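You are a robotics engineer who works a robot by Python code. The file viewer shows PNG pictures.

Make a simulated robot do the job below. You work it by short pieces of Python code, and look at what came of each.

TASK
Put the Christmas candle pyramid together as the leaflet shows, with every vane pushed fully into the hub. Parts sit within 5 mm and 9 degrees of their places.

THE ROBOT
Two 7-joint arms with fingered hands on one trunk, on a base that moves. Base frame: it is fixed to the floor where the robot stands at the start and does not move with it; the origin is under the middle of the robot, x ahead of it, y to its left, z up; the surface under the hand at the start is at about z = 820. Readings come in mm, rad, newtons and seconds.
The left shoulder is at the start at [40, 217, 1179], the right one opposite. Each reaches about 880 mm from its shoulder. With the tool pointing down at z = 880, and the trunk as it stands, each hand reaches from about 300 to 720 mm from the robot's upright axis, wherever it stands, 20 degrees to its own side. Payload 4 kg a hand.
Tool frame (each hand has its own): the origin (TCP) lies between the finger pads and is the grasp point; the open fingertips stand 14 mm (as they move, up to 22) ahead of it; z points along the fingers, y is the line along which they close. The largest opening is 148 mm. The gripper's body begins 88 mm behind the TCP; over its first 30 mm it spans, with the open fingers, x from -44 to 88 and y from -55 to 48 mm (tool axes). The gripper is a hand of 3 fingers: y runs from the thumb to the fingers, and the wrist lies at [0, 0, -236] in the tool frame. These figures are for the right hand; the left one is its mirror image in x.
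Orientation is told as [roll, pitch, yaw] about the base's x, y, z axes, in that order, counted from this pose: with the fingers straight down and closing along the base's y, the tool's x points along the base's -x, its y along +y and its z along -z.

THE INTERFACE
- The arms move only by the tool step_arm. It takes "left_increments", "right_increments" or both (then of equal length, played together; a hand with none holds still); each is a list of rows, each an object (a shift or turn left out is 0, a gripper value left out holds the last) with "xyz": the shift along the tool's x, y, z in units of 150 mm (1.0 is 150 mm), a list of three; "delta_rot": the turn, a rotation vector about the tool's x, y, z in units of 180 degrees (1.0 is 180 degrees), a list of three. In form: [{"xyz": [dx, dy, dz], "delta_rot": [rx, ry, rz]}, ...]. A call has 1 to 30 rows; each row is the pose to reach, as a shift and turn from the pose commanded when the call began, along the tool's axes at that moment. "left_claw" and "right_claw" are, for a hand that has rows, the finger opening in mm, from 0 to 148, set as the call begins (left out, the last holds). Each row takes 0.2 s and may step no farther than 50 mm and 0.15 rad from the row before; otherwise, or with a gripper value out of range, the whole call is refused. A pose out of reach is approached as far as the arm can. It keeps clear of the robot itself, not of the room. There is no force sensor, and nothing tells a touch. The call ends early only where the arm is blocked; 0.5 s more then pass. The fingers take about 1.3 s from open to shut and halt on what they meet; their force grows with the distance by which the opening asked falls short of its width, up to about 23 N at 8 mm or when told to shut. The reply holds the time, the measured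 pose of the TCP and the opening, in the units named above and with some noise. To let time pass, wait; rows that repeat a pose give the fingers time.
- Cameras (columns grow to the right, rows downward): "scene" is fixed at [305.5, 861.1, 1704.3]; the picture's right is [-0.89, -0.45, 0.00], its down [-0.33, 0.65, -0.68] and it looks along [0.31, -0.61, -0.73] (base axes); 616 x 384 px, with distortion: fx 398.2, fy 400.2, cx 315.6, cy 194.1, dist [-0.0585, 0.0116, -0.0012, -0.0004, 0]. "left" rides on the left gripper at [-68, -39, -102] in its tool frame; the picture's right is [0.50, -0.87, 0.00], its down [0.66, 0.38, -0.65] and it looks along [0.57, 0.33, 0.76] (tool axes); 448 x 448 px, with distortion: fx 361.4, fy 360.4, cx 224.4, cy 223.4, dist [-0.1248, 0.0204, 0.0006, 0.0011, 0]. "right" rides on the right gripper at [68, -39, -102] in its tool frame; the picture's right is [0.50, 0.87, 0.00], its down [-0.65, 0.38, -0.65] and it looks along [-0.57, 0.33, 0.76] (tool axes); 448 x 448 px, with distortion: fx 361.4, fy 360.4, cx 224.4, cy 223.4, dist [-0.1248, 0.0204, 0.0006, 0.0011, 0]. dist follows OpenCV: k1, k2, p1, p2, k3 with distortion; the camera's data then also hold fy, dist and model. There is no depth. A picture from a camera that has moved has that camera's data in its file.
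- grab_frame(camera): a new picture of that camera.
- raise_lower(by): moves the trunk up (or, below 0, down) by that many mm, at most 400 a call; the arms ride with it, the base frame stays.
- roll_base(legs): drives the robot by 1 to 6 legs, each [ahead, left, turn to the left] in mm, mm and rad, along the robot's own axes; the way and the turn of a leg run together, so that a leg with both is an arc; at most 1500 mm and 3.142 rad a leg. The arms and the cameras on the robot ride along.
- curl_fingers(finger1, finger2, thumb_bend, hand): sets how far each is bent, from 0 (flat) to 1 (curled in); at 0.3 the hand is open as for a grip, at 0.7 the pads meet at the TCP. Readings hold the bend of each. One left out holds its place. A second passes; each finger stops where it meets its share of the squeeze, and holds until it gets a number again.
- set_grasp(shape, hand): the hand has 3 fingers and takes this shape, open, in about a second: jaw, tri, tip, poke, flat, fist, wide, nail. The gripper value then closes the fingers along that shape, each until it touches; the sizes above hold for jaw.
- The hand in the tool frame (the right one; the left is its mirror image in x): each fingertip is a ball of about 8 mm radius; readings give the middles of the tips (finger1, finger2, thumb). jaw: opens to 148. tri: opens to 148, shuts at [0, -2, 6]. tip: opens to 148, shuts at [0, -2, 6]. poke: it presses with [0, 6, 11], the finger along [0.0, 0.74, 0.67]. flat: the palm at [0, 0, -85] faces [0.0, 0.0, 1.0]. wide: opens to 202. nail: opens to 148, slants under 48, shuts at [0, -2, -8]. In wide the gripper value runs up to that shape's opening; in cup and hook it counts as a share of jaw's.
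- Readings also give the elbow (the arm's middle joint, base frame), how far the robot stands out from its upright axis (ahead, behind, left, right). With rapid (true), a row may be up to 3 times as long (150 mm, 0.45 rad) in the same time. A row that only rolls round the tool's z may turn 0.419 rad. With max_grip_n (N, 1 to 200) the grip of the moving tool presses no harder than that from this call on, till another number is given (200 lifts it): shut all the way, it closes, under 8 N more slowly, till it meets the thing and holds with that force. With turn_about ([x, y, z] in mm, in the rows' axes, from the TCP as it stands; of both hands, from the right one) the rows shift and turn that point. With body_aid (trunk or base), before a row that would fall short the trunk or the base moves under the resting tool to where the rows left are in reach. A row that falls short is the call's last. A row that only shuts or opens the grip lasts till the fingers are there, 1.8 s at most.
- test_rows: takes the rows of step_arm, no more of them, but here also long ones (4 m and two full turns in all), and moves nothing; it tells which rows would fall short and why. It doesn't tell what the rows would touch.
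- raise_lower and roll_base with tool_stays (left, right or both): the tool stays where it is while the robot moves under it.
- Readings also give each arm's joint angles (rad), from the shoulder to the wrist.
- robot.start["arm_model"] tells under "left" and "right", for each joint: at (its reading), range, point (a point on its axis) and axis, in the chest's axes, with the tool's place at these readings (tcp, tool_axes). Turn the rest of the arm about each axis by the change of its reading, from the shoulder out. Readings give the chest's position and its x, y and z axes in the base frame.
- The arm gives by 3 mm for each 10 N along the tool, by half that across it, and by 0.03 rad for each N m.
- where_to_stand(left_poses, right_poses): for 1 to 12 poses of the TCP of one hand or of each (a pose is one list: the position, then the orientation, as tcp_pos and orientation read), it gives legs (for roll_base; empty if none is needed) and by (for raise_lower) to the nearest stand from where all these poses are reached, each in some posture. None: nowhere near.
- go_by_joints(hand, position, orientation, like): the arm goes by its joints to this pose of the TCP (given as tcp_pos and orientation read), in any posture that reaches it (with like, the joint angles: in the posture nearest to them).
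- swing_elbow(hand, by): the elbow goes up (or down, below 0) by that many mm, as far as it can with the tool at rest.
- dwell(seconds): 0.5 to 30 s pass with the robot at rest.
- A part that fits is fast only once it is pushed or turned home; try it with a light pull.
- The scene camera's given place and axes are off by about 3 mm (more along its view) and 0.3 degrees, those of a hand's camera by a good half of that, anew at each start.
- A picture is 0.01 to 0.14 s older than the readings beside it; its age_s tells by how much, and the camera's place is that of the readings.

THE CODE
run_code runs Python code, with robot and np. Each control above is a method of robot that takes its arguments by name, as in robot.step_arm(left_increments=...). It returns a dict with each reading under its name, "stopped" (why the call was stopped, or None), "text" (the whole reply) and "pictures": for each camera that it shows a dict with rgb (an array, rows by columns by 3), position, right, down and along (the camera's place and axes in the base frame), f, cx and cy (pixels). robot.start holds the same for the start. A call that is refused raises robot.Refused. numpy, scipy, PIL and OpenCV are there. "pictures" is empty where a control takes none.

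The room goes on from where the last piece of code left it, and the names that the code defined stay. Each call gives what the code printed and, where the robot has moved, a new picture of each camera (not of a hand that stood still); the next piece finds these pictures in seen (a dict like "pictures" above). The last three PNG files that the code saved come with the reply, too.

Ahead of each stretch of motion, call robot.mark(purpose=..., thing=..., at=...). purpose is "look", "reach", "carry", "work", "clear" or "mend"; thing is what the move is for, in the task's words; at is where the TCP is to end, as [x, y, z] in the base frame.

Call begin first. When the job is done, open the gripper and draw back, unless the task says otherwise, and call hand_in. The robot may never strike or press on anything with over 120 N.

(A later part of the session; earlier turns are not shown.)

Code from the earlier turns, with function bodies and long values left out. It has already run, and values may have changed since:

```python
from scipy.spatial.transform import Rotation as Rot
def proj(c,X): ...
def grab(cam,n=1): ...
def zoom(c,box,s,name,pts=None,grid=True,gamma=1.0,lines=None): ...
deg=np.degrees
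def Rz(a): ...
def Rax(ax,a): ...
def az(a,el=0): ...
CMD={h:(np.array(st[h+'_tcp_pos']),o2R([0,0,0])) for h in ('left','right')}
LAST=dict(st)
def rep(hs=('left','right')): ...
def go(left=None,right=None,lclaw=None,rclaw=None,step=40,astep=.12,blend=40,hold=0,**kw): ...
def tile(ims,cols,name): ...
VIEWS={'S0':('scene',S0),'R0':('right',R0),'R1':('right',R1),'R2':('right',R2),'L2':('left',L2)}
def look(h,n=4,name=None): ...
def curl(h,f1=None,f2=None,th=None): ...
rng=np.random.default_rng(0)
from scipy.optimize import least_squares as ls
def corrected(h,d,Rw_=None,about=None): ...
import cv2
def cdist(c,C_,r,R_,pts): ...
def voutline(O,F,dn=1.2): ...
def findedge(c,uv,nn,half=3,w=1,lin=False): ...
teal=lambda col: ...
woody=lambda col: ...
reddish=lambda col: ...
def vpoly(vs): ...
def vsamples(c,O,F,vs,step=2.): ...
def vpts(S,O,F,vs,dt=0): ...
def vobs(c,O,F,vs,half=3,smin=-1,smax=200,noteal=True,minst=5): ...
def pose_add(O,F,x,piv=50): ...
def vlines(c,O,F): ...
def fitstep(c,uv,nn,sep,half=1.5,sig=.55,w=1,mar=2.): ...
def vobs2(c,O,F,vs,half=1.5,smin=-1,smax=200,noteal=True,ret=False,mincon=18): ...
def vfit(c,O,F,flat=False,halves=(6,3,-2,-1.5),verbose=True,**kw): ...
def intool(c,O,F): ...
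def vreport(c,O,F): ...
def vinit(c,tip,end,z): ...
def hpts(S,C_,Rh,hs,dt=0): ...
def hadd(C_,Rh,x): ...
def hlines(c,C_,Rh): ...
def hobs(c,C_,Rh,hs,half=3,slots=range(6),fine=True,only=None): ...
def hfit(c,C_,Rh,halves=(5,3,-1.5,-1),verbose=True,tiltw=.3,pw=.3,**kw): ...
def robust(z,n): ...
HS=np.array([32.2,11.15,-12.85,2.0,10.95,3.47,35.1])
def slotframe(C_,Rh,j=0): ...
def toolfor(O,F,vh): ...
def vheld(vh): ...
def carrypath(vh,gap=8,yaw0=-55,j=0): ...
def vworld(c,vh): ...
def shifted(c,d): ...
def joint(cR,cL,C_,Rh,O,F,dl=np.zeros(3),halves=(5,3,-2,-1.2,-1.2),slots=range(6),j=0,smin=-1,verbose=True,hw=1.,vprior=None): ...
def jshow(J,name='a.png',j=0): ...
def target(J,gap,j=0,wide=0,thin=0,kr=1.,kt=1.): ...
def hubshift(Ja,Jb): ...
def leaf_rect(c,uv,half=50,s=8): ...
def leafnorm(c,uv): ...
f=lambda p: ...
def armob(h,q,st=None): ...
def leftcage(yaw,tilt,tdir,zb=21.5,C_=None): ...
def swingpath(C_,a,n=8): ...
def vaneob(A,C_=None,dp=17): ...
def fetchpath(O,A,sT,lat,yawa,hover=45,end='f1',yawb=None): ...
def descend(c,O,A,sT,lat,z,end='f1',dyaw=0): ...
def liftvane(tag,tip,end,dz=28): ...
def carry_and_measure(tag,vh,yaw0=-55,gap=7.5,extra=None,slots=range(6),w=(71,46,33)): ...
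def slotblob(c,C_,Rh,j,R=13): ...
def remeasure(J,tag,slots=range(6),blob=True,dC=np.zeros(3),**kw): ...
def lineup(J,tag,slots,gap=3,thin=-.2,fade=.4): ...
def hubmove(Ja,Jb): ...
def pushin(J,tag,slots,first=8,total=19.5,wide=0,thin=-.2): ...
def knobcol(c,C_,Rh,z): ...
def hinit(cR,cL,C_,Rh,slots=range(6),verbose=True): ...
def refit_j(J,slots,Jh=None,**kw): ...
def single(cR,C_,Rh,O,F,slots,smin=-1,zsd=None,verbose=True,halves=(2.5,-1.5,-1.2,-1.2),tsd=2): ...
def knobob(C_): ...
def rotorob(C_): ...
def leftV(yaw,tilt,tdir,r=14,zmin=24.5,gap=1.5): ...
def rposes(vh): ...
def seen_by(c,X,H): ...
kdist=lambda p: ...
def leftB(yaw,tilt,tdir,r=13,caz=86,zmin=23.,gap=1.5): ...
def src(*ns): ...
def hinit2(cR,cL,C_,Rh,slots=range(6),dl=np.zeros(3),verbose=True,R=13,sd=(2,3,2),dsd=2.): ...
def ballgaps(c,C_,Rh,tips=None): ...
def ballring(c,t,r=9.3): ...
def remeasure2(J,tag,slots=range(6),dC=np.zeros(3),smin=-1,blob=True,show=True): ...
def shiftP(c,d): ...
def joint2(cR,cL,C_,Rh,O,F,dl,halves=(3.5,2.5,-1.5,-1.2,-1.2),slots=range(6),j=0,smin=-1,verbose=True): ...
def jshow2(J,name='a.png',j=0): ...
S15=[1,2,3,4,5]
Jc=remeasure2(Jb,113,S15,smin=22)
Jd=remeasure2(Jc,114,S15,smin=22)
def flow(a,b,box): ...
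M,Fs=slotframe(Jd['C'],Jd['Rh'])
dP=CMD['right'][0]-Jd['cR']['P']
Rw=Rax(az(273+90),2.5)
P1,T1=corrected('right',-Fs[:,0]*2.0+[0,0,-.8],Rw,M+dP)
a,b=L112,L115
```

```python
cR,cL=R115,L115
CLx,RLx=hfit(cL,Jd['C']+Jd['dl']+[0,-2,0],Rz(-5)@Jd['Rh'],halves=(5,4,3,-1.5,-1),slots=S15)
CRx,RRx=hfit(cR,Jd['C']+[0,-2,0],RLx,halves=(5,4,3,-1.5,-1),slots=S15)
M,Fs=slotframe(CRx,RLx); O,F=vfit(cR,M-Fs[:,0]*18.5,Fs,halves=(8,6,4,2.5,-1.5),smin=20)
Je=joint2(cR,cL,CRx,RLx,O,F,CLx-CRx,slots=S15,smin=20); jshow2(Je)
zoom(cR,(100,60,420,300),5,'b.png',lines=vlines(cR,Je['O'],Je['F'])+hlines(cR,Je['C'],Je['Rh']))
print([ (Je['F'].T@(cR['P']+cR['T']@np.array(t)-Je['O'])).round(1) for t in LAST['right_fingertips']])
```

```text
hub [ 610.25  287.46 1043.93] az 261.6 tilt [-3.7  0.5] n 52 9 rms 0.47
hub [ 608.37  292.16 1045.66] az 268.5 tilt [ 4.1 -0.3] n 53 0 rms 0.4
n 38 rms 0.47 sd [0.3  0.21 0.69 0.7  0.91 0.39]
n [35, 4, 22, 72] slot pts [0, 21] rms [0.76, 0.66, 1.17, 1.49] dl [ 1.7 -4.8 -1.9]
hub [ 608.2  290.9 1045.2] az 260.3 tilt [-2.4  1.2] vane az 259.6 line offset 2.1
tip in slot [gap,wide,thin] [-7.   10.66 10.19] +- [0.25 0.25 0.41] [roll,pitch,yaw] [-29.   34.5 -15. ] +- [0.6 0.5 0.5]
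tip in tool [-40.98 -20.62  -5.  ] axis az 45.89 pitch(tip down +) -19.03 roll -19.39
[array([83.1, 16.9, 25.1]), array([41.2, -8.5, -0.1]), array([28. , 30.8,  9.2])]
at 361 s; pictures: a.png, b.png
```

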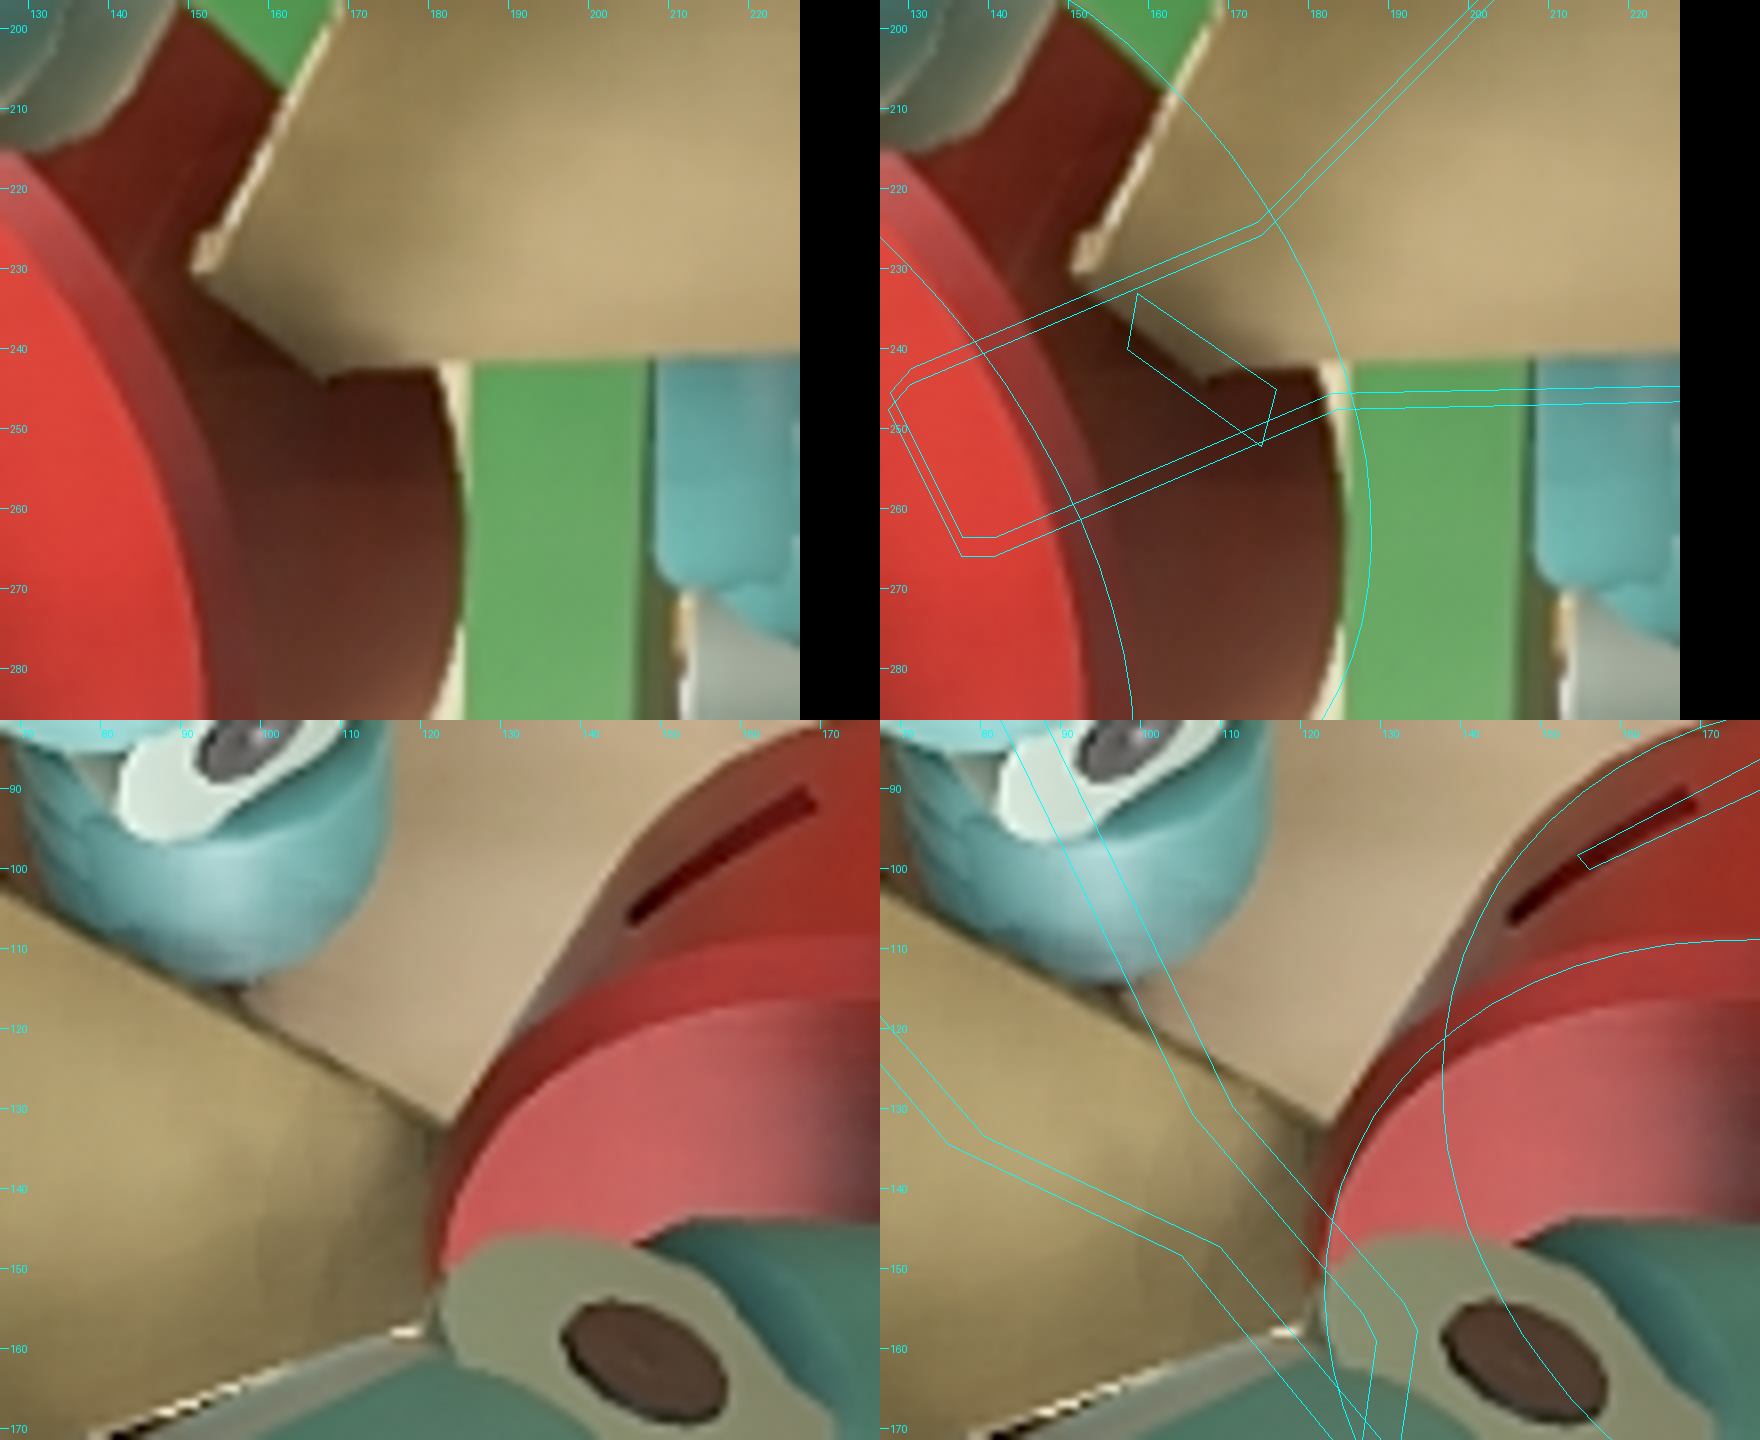

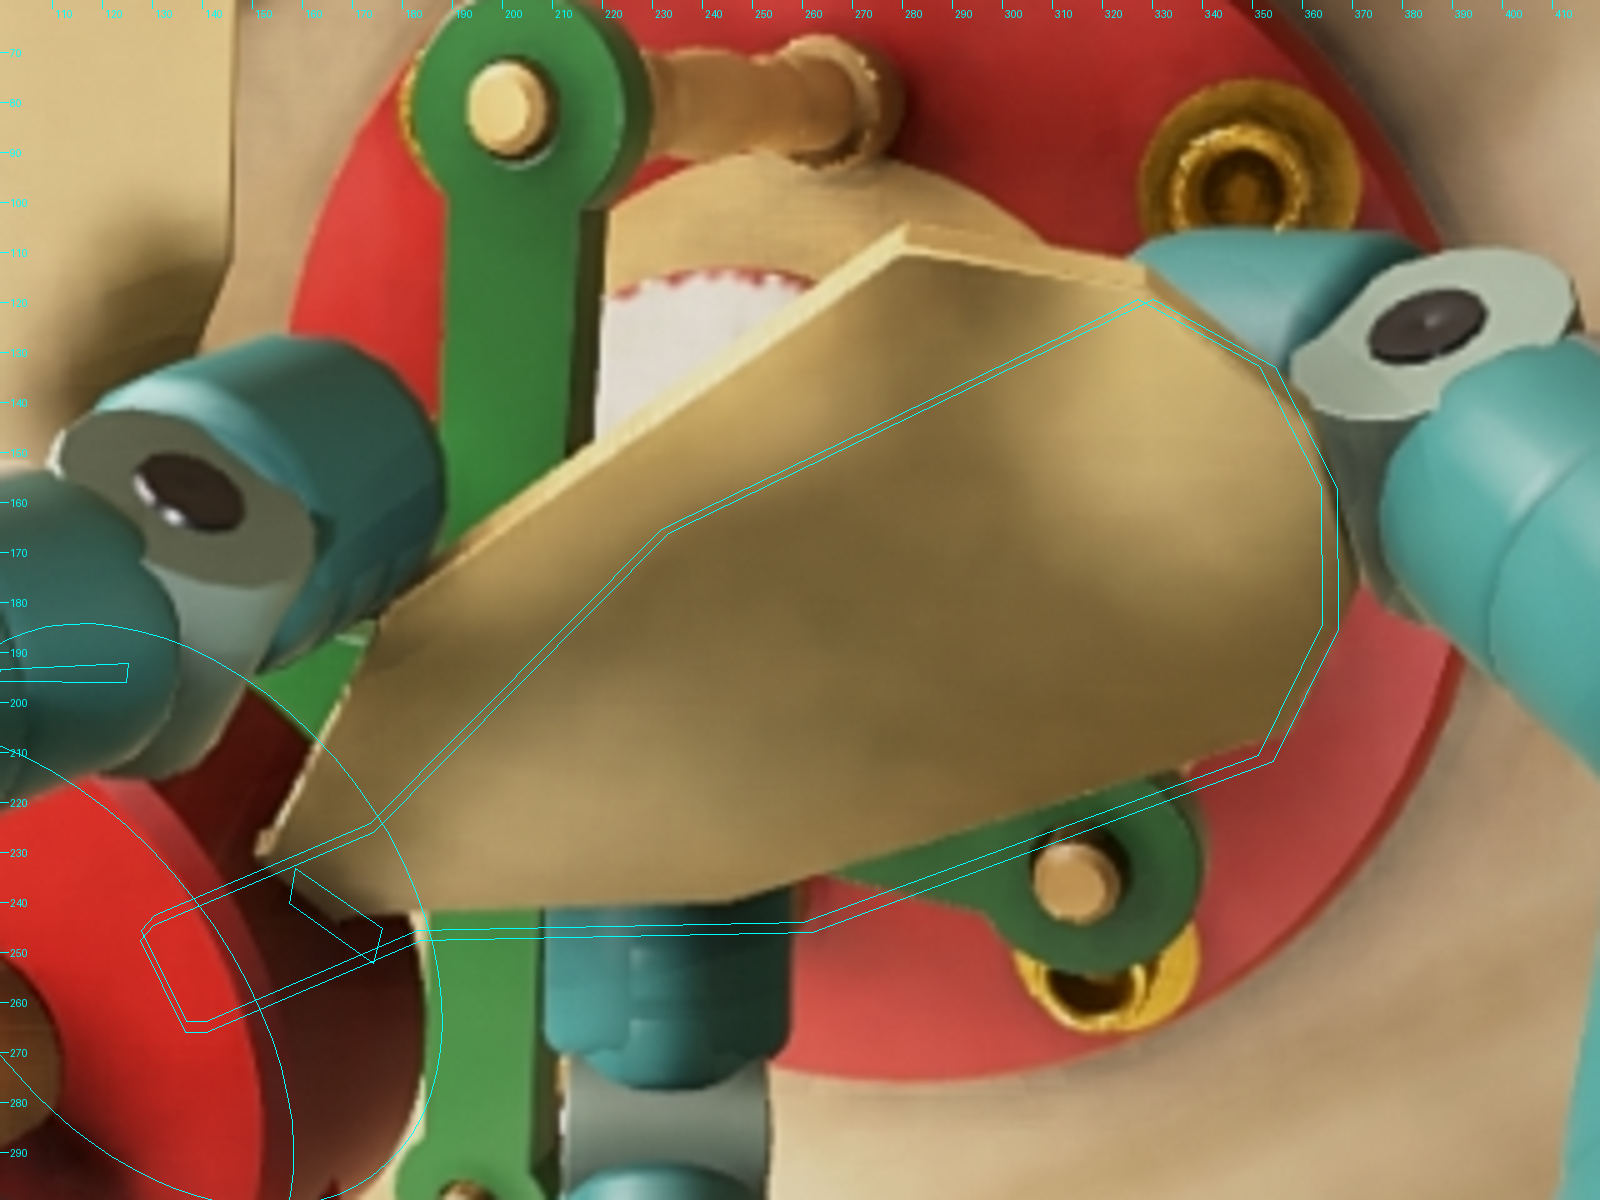

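```python
def vpnp(c,pts,O,F,up=1):
    X=np.array([(s,w,up*1.25) for s,w,_,_ in pts]); uv=np.array([p[2:] for p in pts])
    s=ls(lambda x:(proj(c,(lambda OF:OF[0]+X@OF[1].T)(pose_add(O,F,x)))-uv).ravel(),np.zeros(6)); print('pnp rms',np.sqrt(np.mean(s.fun**2)).round(2))
    return pose_add(O,F,s.x)
O,F=vpnp(cR,[(20.14,5,155,229),(50.44,18.12,178.5,181.5),(94.7,21.1,281,110),(103.9,12,329.5,118),(103.9,-12,372,176),(94.7,-21.1,354,206),(50.44,-18.12,247,240),(20.14,-5,171,242.3)],Jd['O'],Jd['F'])
O,F=vfit(cR,O,F,halves=(2.5,-1.5,-1.2),smin=20); vreport(cR,O,F); print(O,deg(np.arctan2(F[1,0],F[0,0]))%360,deg(np.arcsin(F[2,0])),deg(np.arcsin(F[2,1])))
Rh0=Rz(deg(np.arctan2(F[1,0],F[0,0]))%360-273.4)@Jd['Rh']; C0=O+F[:,0]*(18.5-32.2)
CRx,RRx=hfit(cR,C0,Rh0,halves=(4,3,-1.5,-1),slots=S15)
CLx,RLx=hfit(cL,CRx+Jd['dl'],RRx,halves=(4,3,-1.5,-1),slots=S15)
Je=joint2(cR,cL,CRx,RRx,O,F,CLx-CRx,slots=S15,smin=20); jshow2(Je)
print([ (Je['F'].T@(cR['P']+cR['T']@np.array(t)-Je['O'])).round(1) for t in LAST['right_fingertips']])
```

```text
pnp rms 0.86
n 56 rms 0.39 sd [0.11 0.13 0.23 0.35 0.25 0.21]
tip in tool [-52.03 -19.15  10.84] axis az 19.89 pitch(tip down +) 14.8 roll -0.67
[ 608.5   277.99 1045.19] 267.04762090123216 5.473264602037087 28.147901063368973
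hub [ 609.71  286.09 1047.36] az 272.4 tilt [1.7 0.1] n 27 0 rms 0.36
hub [ 609.14  282.83 1048.68] az 273.6 tilt [0.5 1. ] n 12 2 rms 0.43
n [59, 30, 33, 13] slot pts [0, 1] rms [0.69, 0.54, 0.98, 1.25] dl [-1.7 -2.   1.5]
hub [ 610.3  284.9 1048. ] az 274.4 tilt [0.8 1.1] vane az 267.1 line offset -1.5
tip in slot [gap,wide,thin] [-25.48  -3.61  -1.15] +- [0.24 0.18 0.18] [roll,pitch,yaw] [-5.6 -7.9 -3.7] +- [0.3 0.4 0.5]
tip in tool [-52.   -19.04  10.87] axis az 19.63 pitch(tip down +) 15.17 roll -0.15
[array([ 94.4,  -9.9, -20.1]), array([ 41.9, -19.6,  -6.1]), array([46.7, 22.6, -7.8])]
at 361 s; pictures: a.png
```

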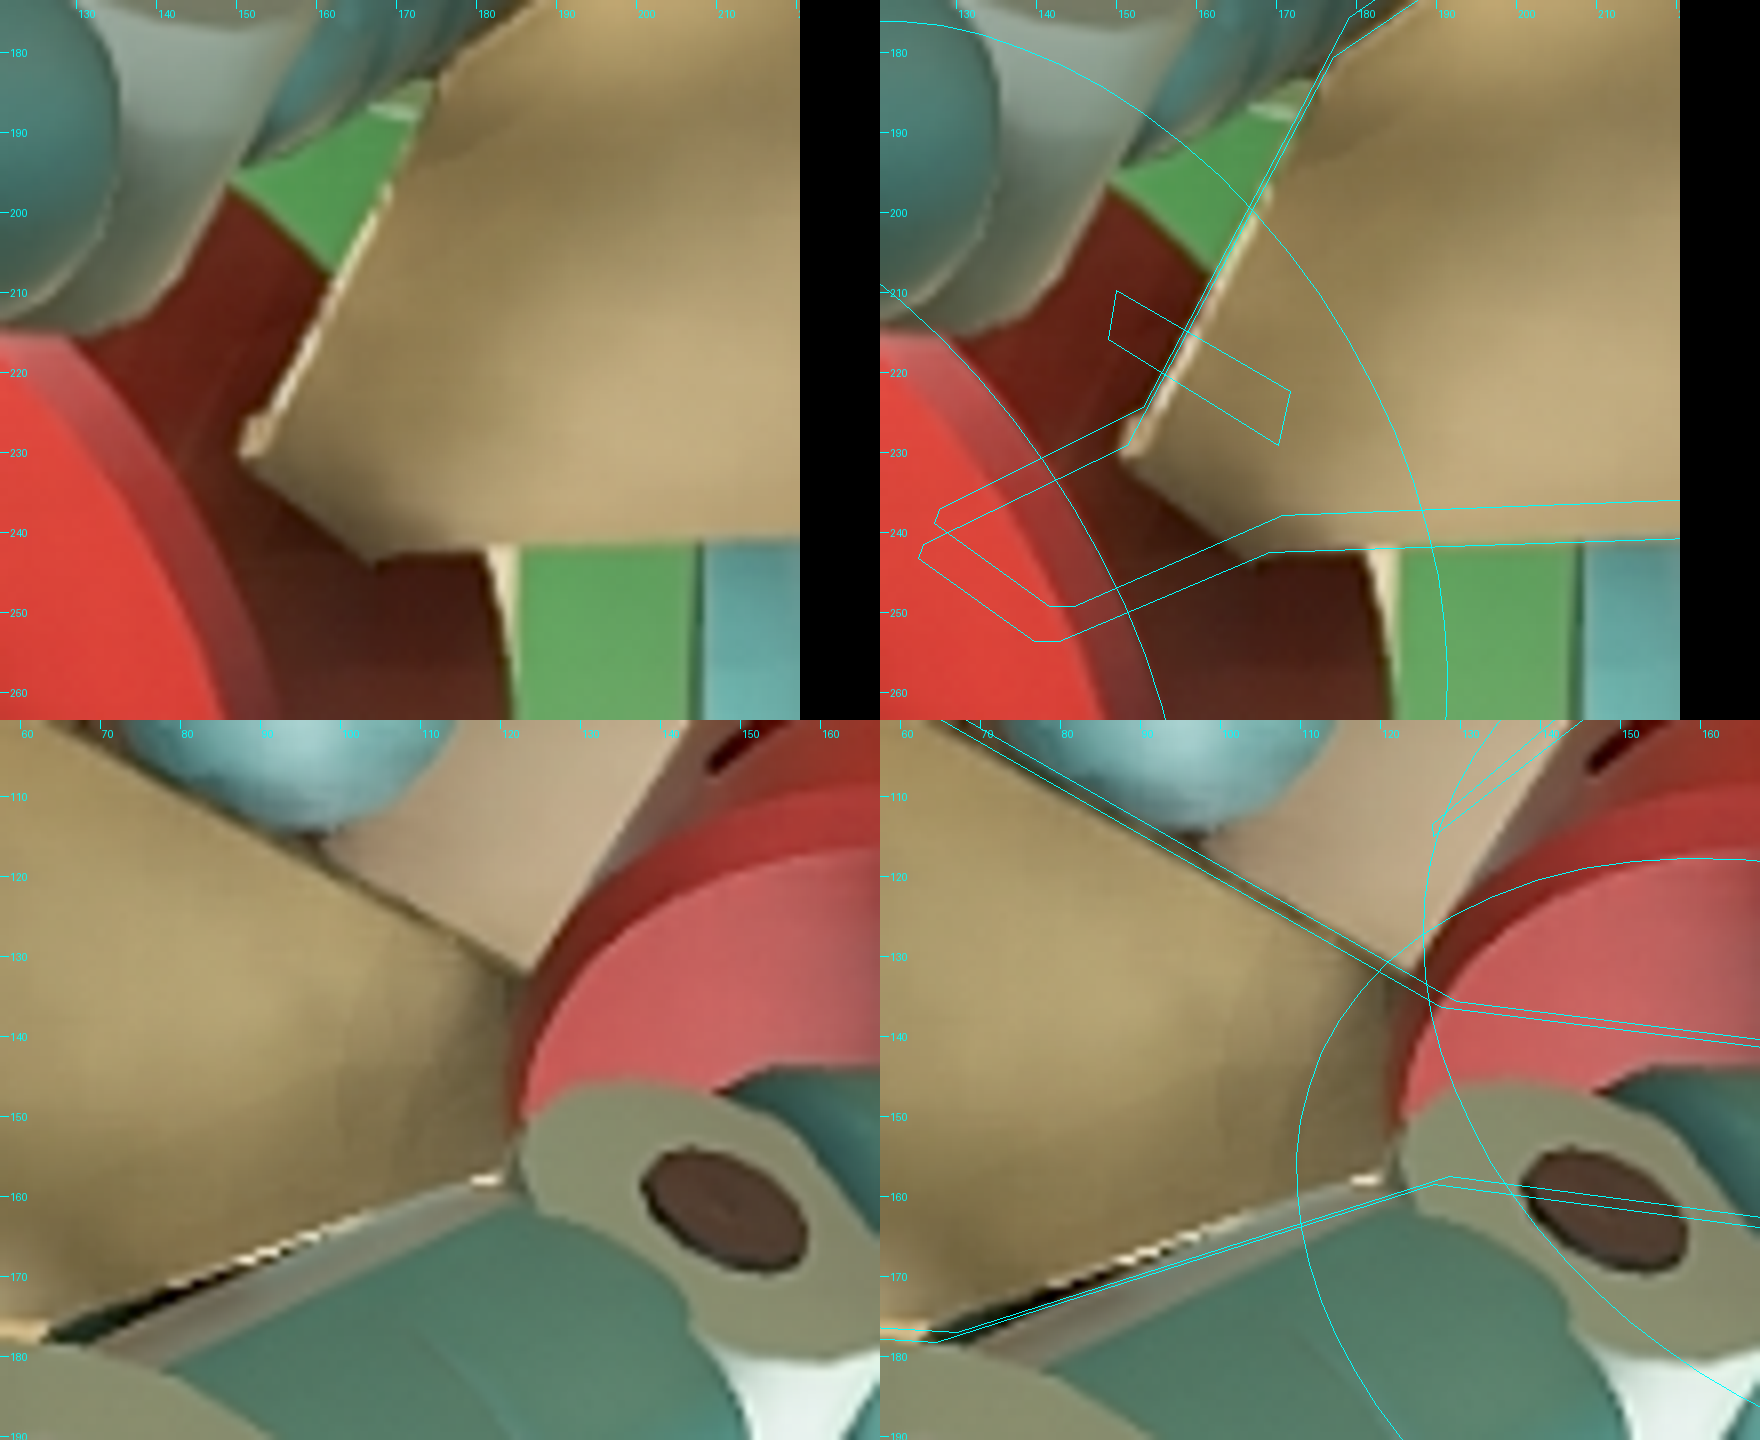

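```python
robot.mark(purpose='mend',thing='vane',at=CMD['right'][0].tolist())
curl('right',.38,.55,.55)
cR=look('right',3,'R116'); cL=look('left',3,'L116'); print(grab('right',1)['r']['right_fingertips'])
tile([zoom(cR,(60,60,420,340),3,None),zoom(cL,(0,40,300,260),3,None)],1,'a.png')
```

```text
right width 73.4 [[56.1, 33.4, 6.4], [-30.8, 17.9, 6.8], [0.3, -36.1, 6.1]] [0.39, 0.55, 0.55] t 362.1
Traceback (most recent call last):
  File "code199", line 3, in <module>
    cR=look('right',3,'R116'); cL=look('left',3,'L116'); print(grab('right',1)['r']['right_fingertips'])
                                                               ~~~~~~~~~~~~~~~~~~~~^^^^^^^^^^^^^^^^^^^^
KeyError: 'right_fingertips'
at 362 s; pictures: scene, right
```

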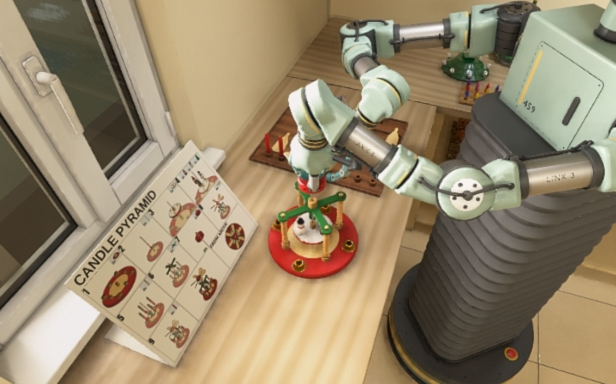

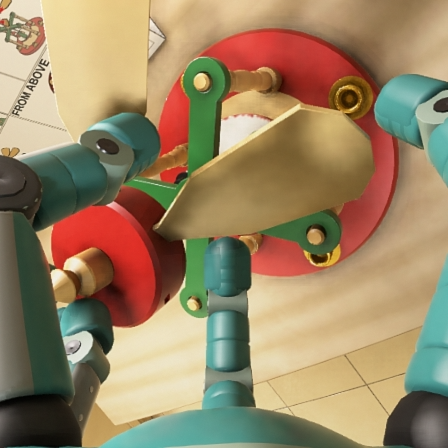

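```python
zoom(cR,(40,80,400,340),5,'b.png')
def hubsearch(c,C0,Rh0,slots,n=12,sp=(2,2,1),sa=(2,2,3)):
    best=None
    for i in range(n):
        x=np.r_[rng.normal(0,sp),rng.normal(0,sa)]*(i>0)
        try: C1,R1=hfit(c,*hadd(C0,Rh0,x),halves=(5,3.5,2.5,-1.5,-1),slots=slots,verbose=False,pw=.1,tiltw=.1)
        except Exception as e: continue
        S,p,nn=hobs(c,C1,R1,HS,1.,slots,True)
        if len(S)==0: continue
        r=((proj(c,hpts(S,C1,R1,HS))-p)*nn).sum(1); sc=np.exp(-(r/.35)**2).sum()
        if best is None or sc>best[0]: best=(sc,C1,R1,len(S))
    sc,C1,R1,n_=best; print('score',sc.round(1),n_,'hub',C1.round(1),'az',(deg(np.arctan2(R1[1,0],R1[0,0]))%360).round(1),'tilt',deg(R1[:2,2]).round(1)); return C1,R1
CRx,RRx=hubsearch(cR,np.array([607.5,292,1045.5]),Rz(-5)@Jd['Rh'],S15)
CLx,RLx=hubsearch(cL,CRx+[1,-4,0],RRx,S15)
zoom(cL,(60,50,300,230),6,'a.png',lines=hlines(cL,CLx,RLx))
```

```text
score 63.0 73 hub [ 608.7  291.5 1046.1] az 274.4 tilt [ 3.1 -2.5]
score 81.1 97 hub [ 608.5  286.8 1045.2] az 267.9 tilt [ 3.5 -2.6]
at 362 s; pictures: b.png, a.png
```

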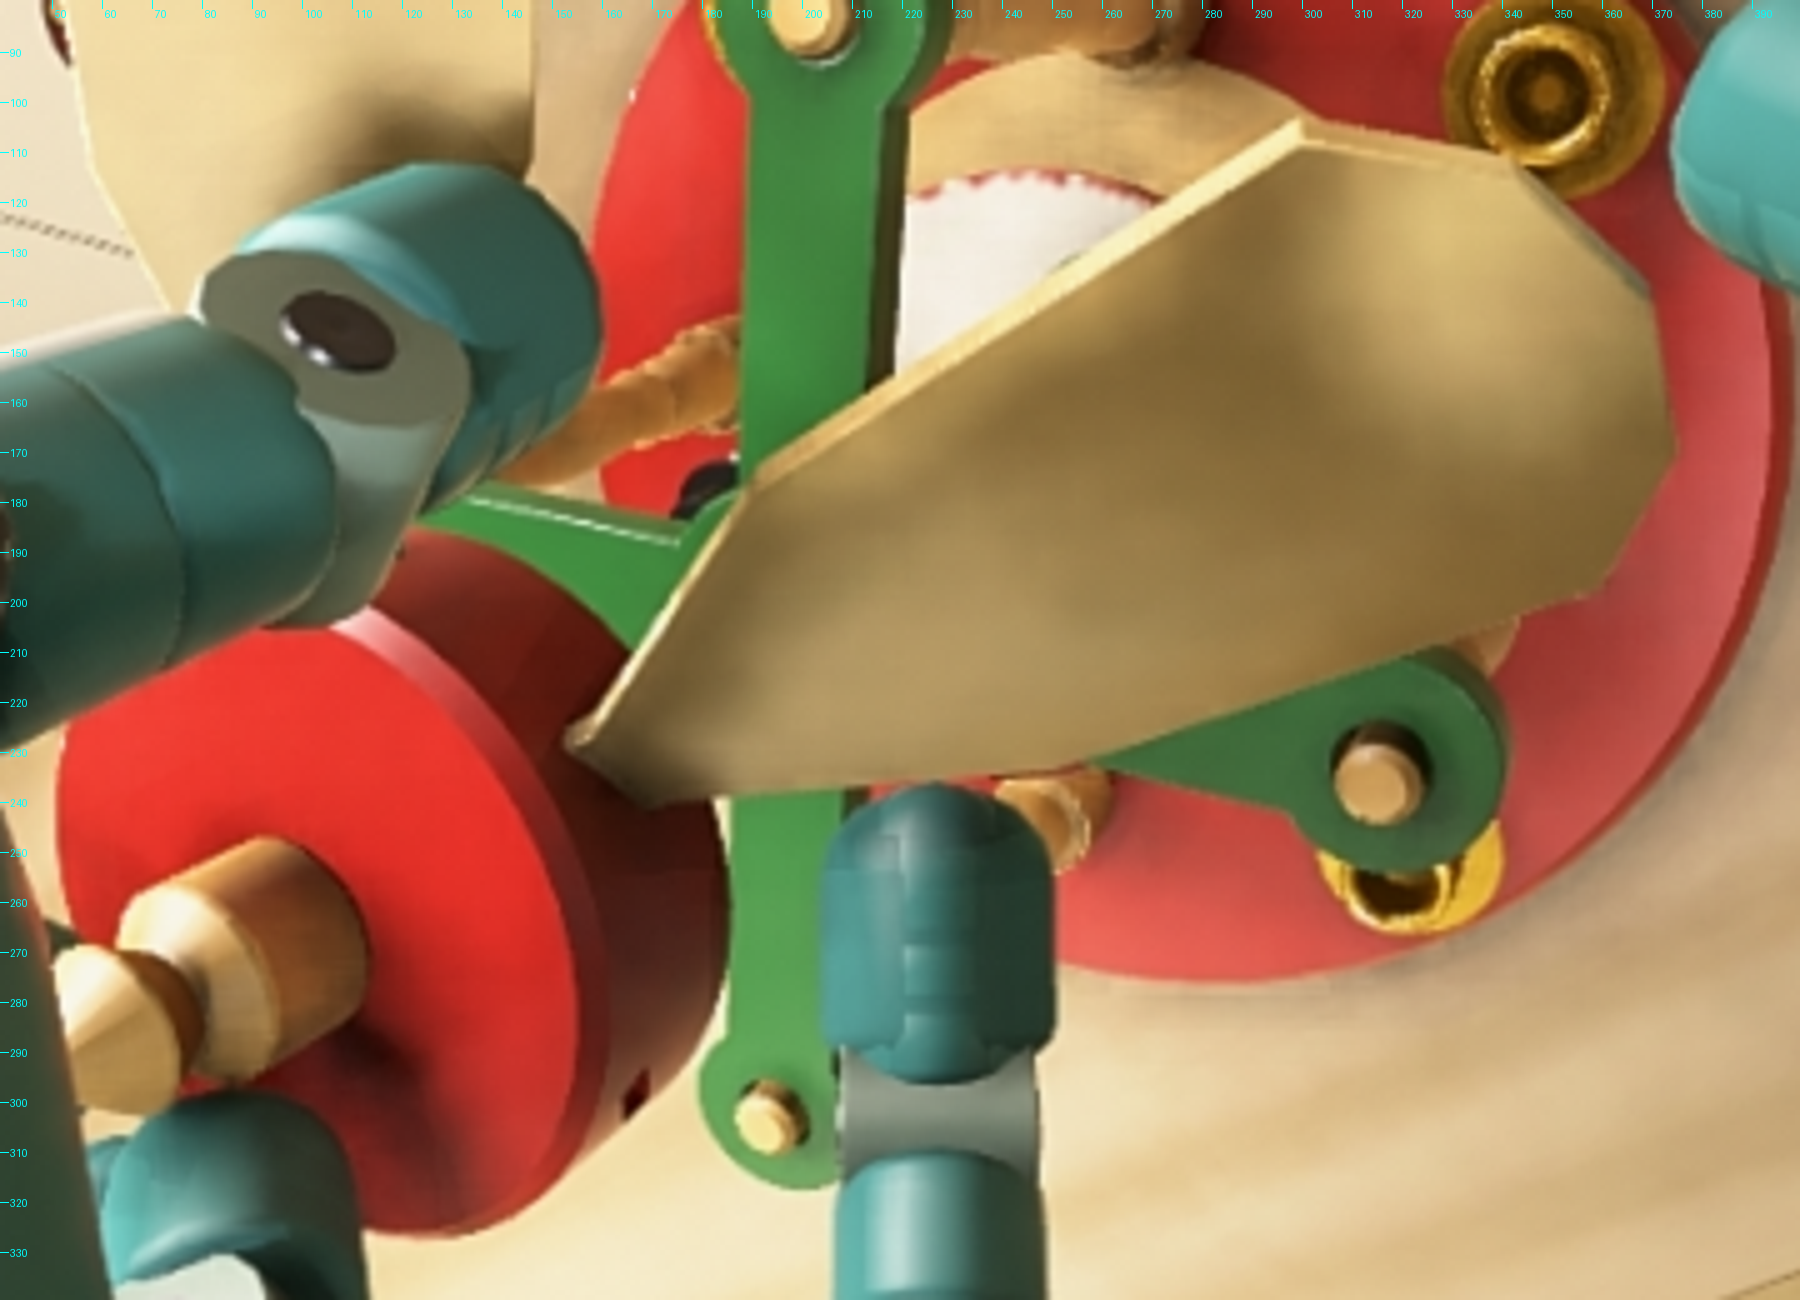

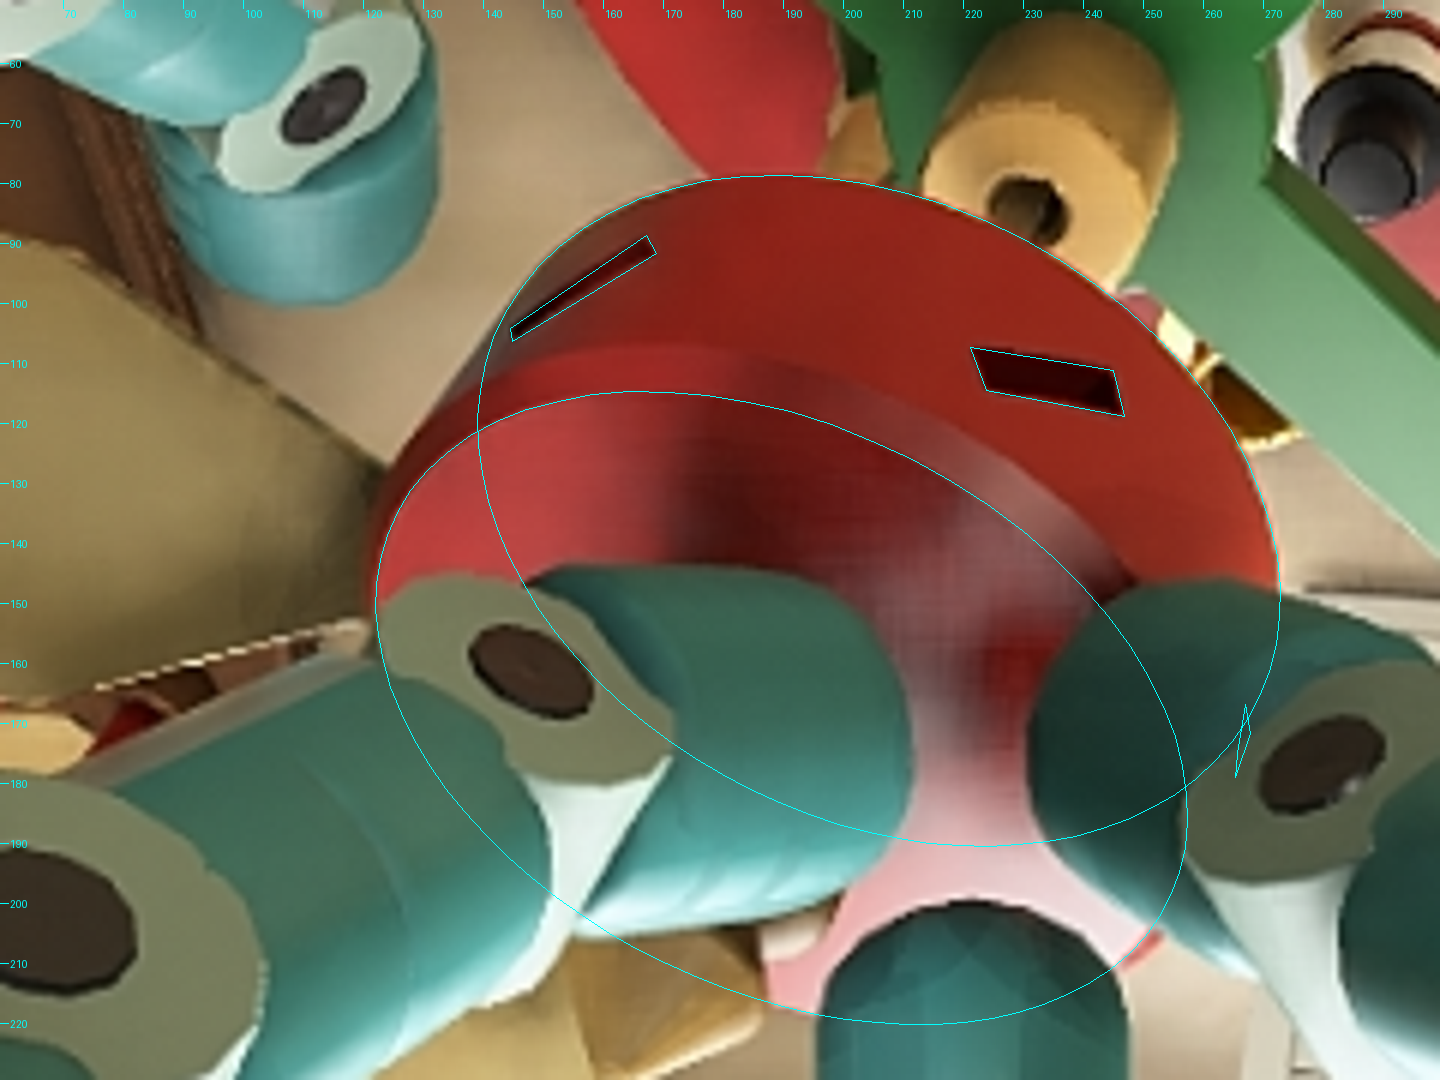

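```python
O,F=vpnp(cR,[(20.14,5,157,228),(50.44,18.12,190,177),(94.7,21.1,300,108),(103.9,12,342,116),(106.9,0,370,141),(103.9,-12,375,168),(94.7,-21.1,359,198),(50.44,-18.12,249,233),(20.14,-5,173,239.5)],Jd['O'],Jd['F'])
O,F=vfit(cR,O,F,halves=(2.5,-1.5,-1.2),smin=20)
Jf=joint2(cR,cL,CRx,RLx,O,F,CLx-CRx,slots=S15,smin=20); jshow2(Jf)
print('elev',deg(np.arcsin(Jf['F'][2,0])),'roll',deg(np.arcsin(Jf['F'][2,1])))
print([ (Jf['F'].T@(cR['P']+cR['T']@np.array(t)-Jf['O'])).round(1) for t in LAST['right_fingertips']])
print(ballgaps(shiftP(cL,Jf['dl']),Jf['C'],Jf['Rh']))
zoom(cR,(40,80,400,340),5,'b.png',lines=vlines(cR,Jf['O'],Jf['F'])+hlines(cR,Jf['C'],Jf['Rh']))
```

```text
pnp rms 0.74
n 78 rms 0.28 sd [0.06 0.13 0.2  0.26 0.19 0.18]
n [80, 46, 68, 97] slot pts [0, 32] rms [0.59, 0.65, 0.46, 0.53] dl [-0.2 -4.8 -0.8]
hub [ 608.7  291.5 1046. ] az 268.0 tilt [ 3.4 -2.6] vane az 266.6 line offset 0.4
tip in slot [gap,wide,thin] [-17.98  -0.42  -0.91] +- [0.11 0.11 0.16] [roll,pitch,yaw] [ 0.4 -2.7  0.1] +- [0.3 0.2 0.2]
tip in tool [-51.59 -18.32  11.38] axis az 22.95 pitch(tip down +) 10.19 roll 3.48
elev -0.0581109763466956 roll 31.90684313498514
[array([118.3,  -6.6, -15.8]), array([ 33.6, -25.3,   0.2]), array([41.1, 36.4, -4.3])]
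[(151, np.float64(26.5), np.float64(1.3)), (85, np.float64(28.7), np.float64(3.7)), (117, np.float64(21.6), np.float64(16.7))]
at 362 s; pictures: a.png, b.png
```

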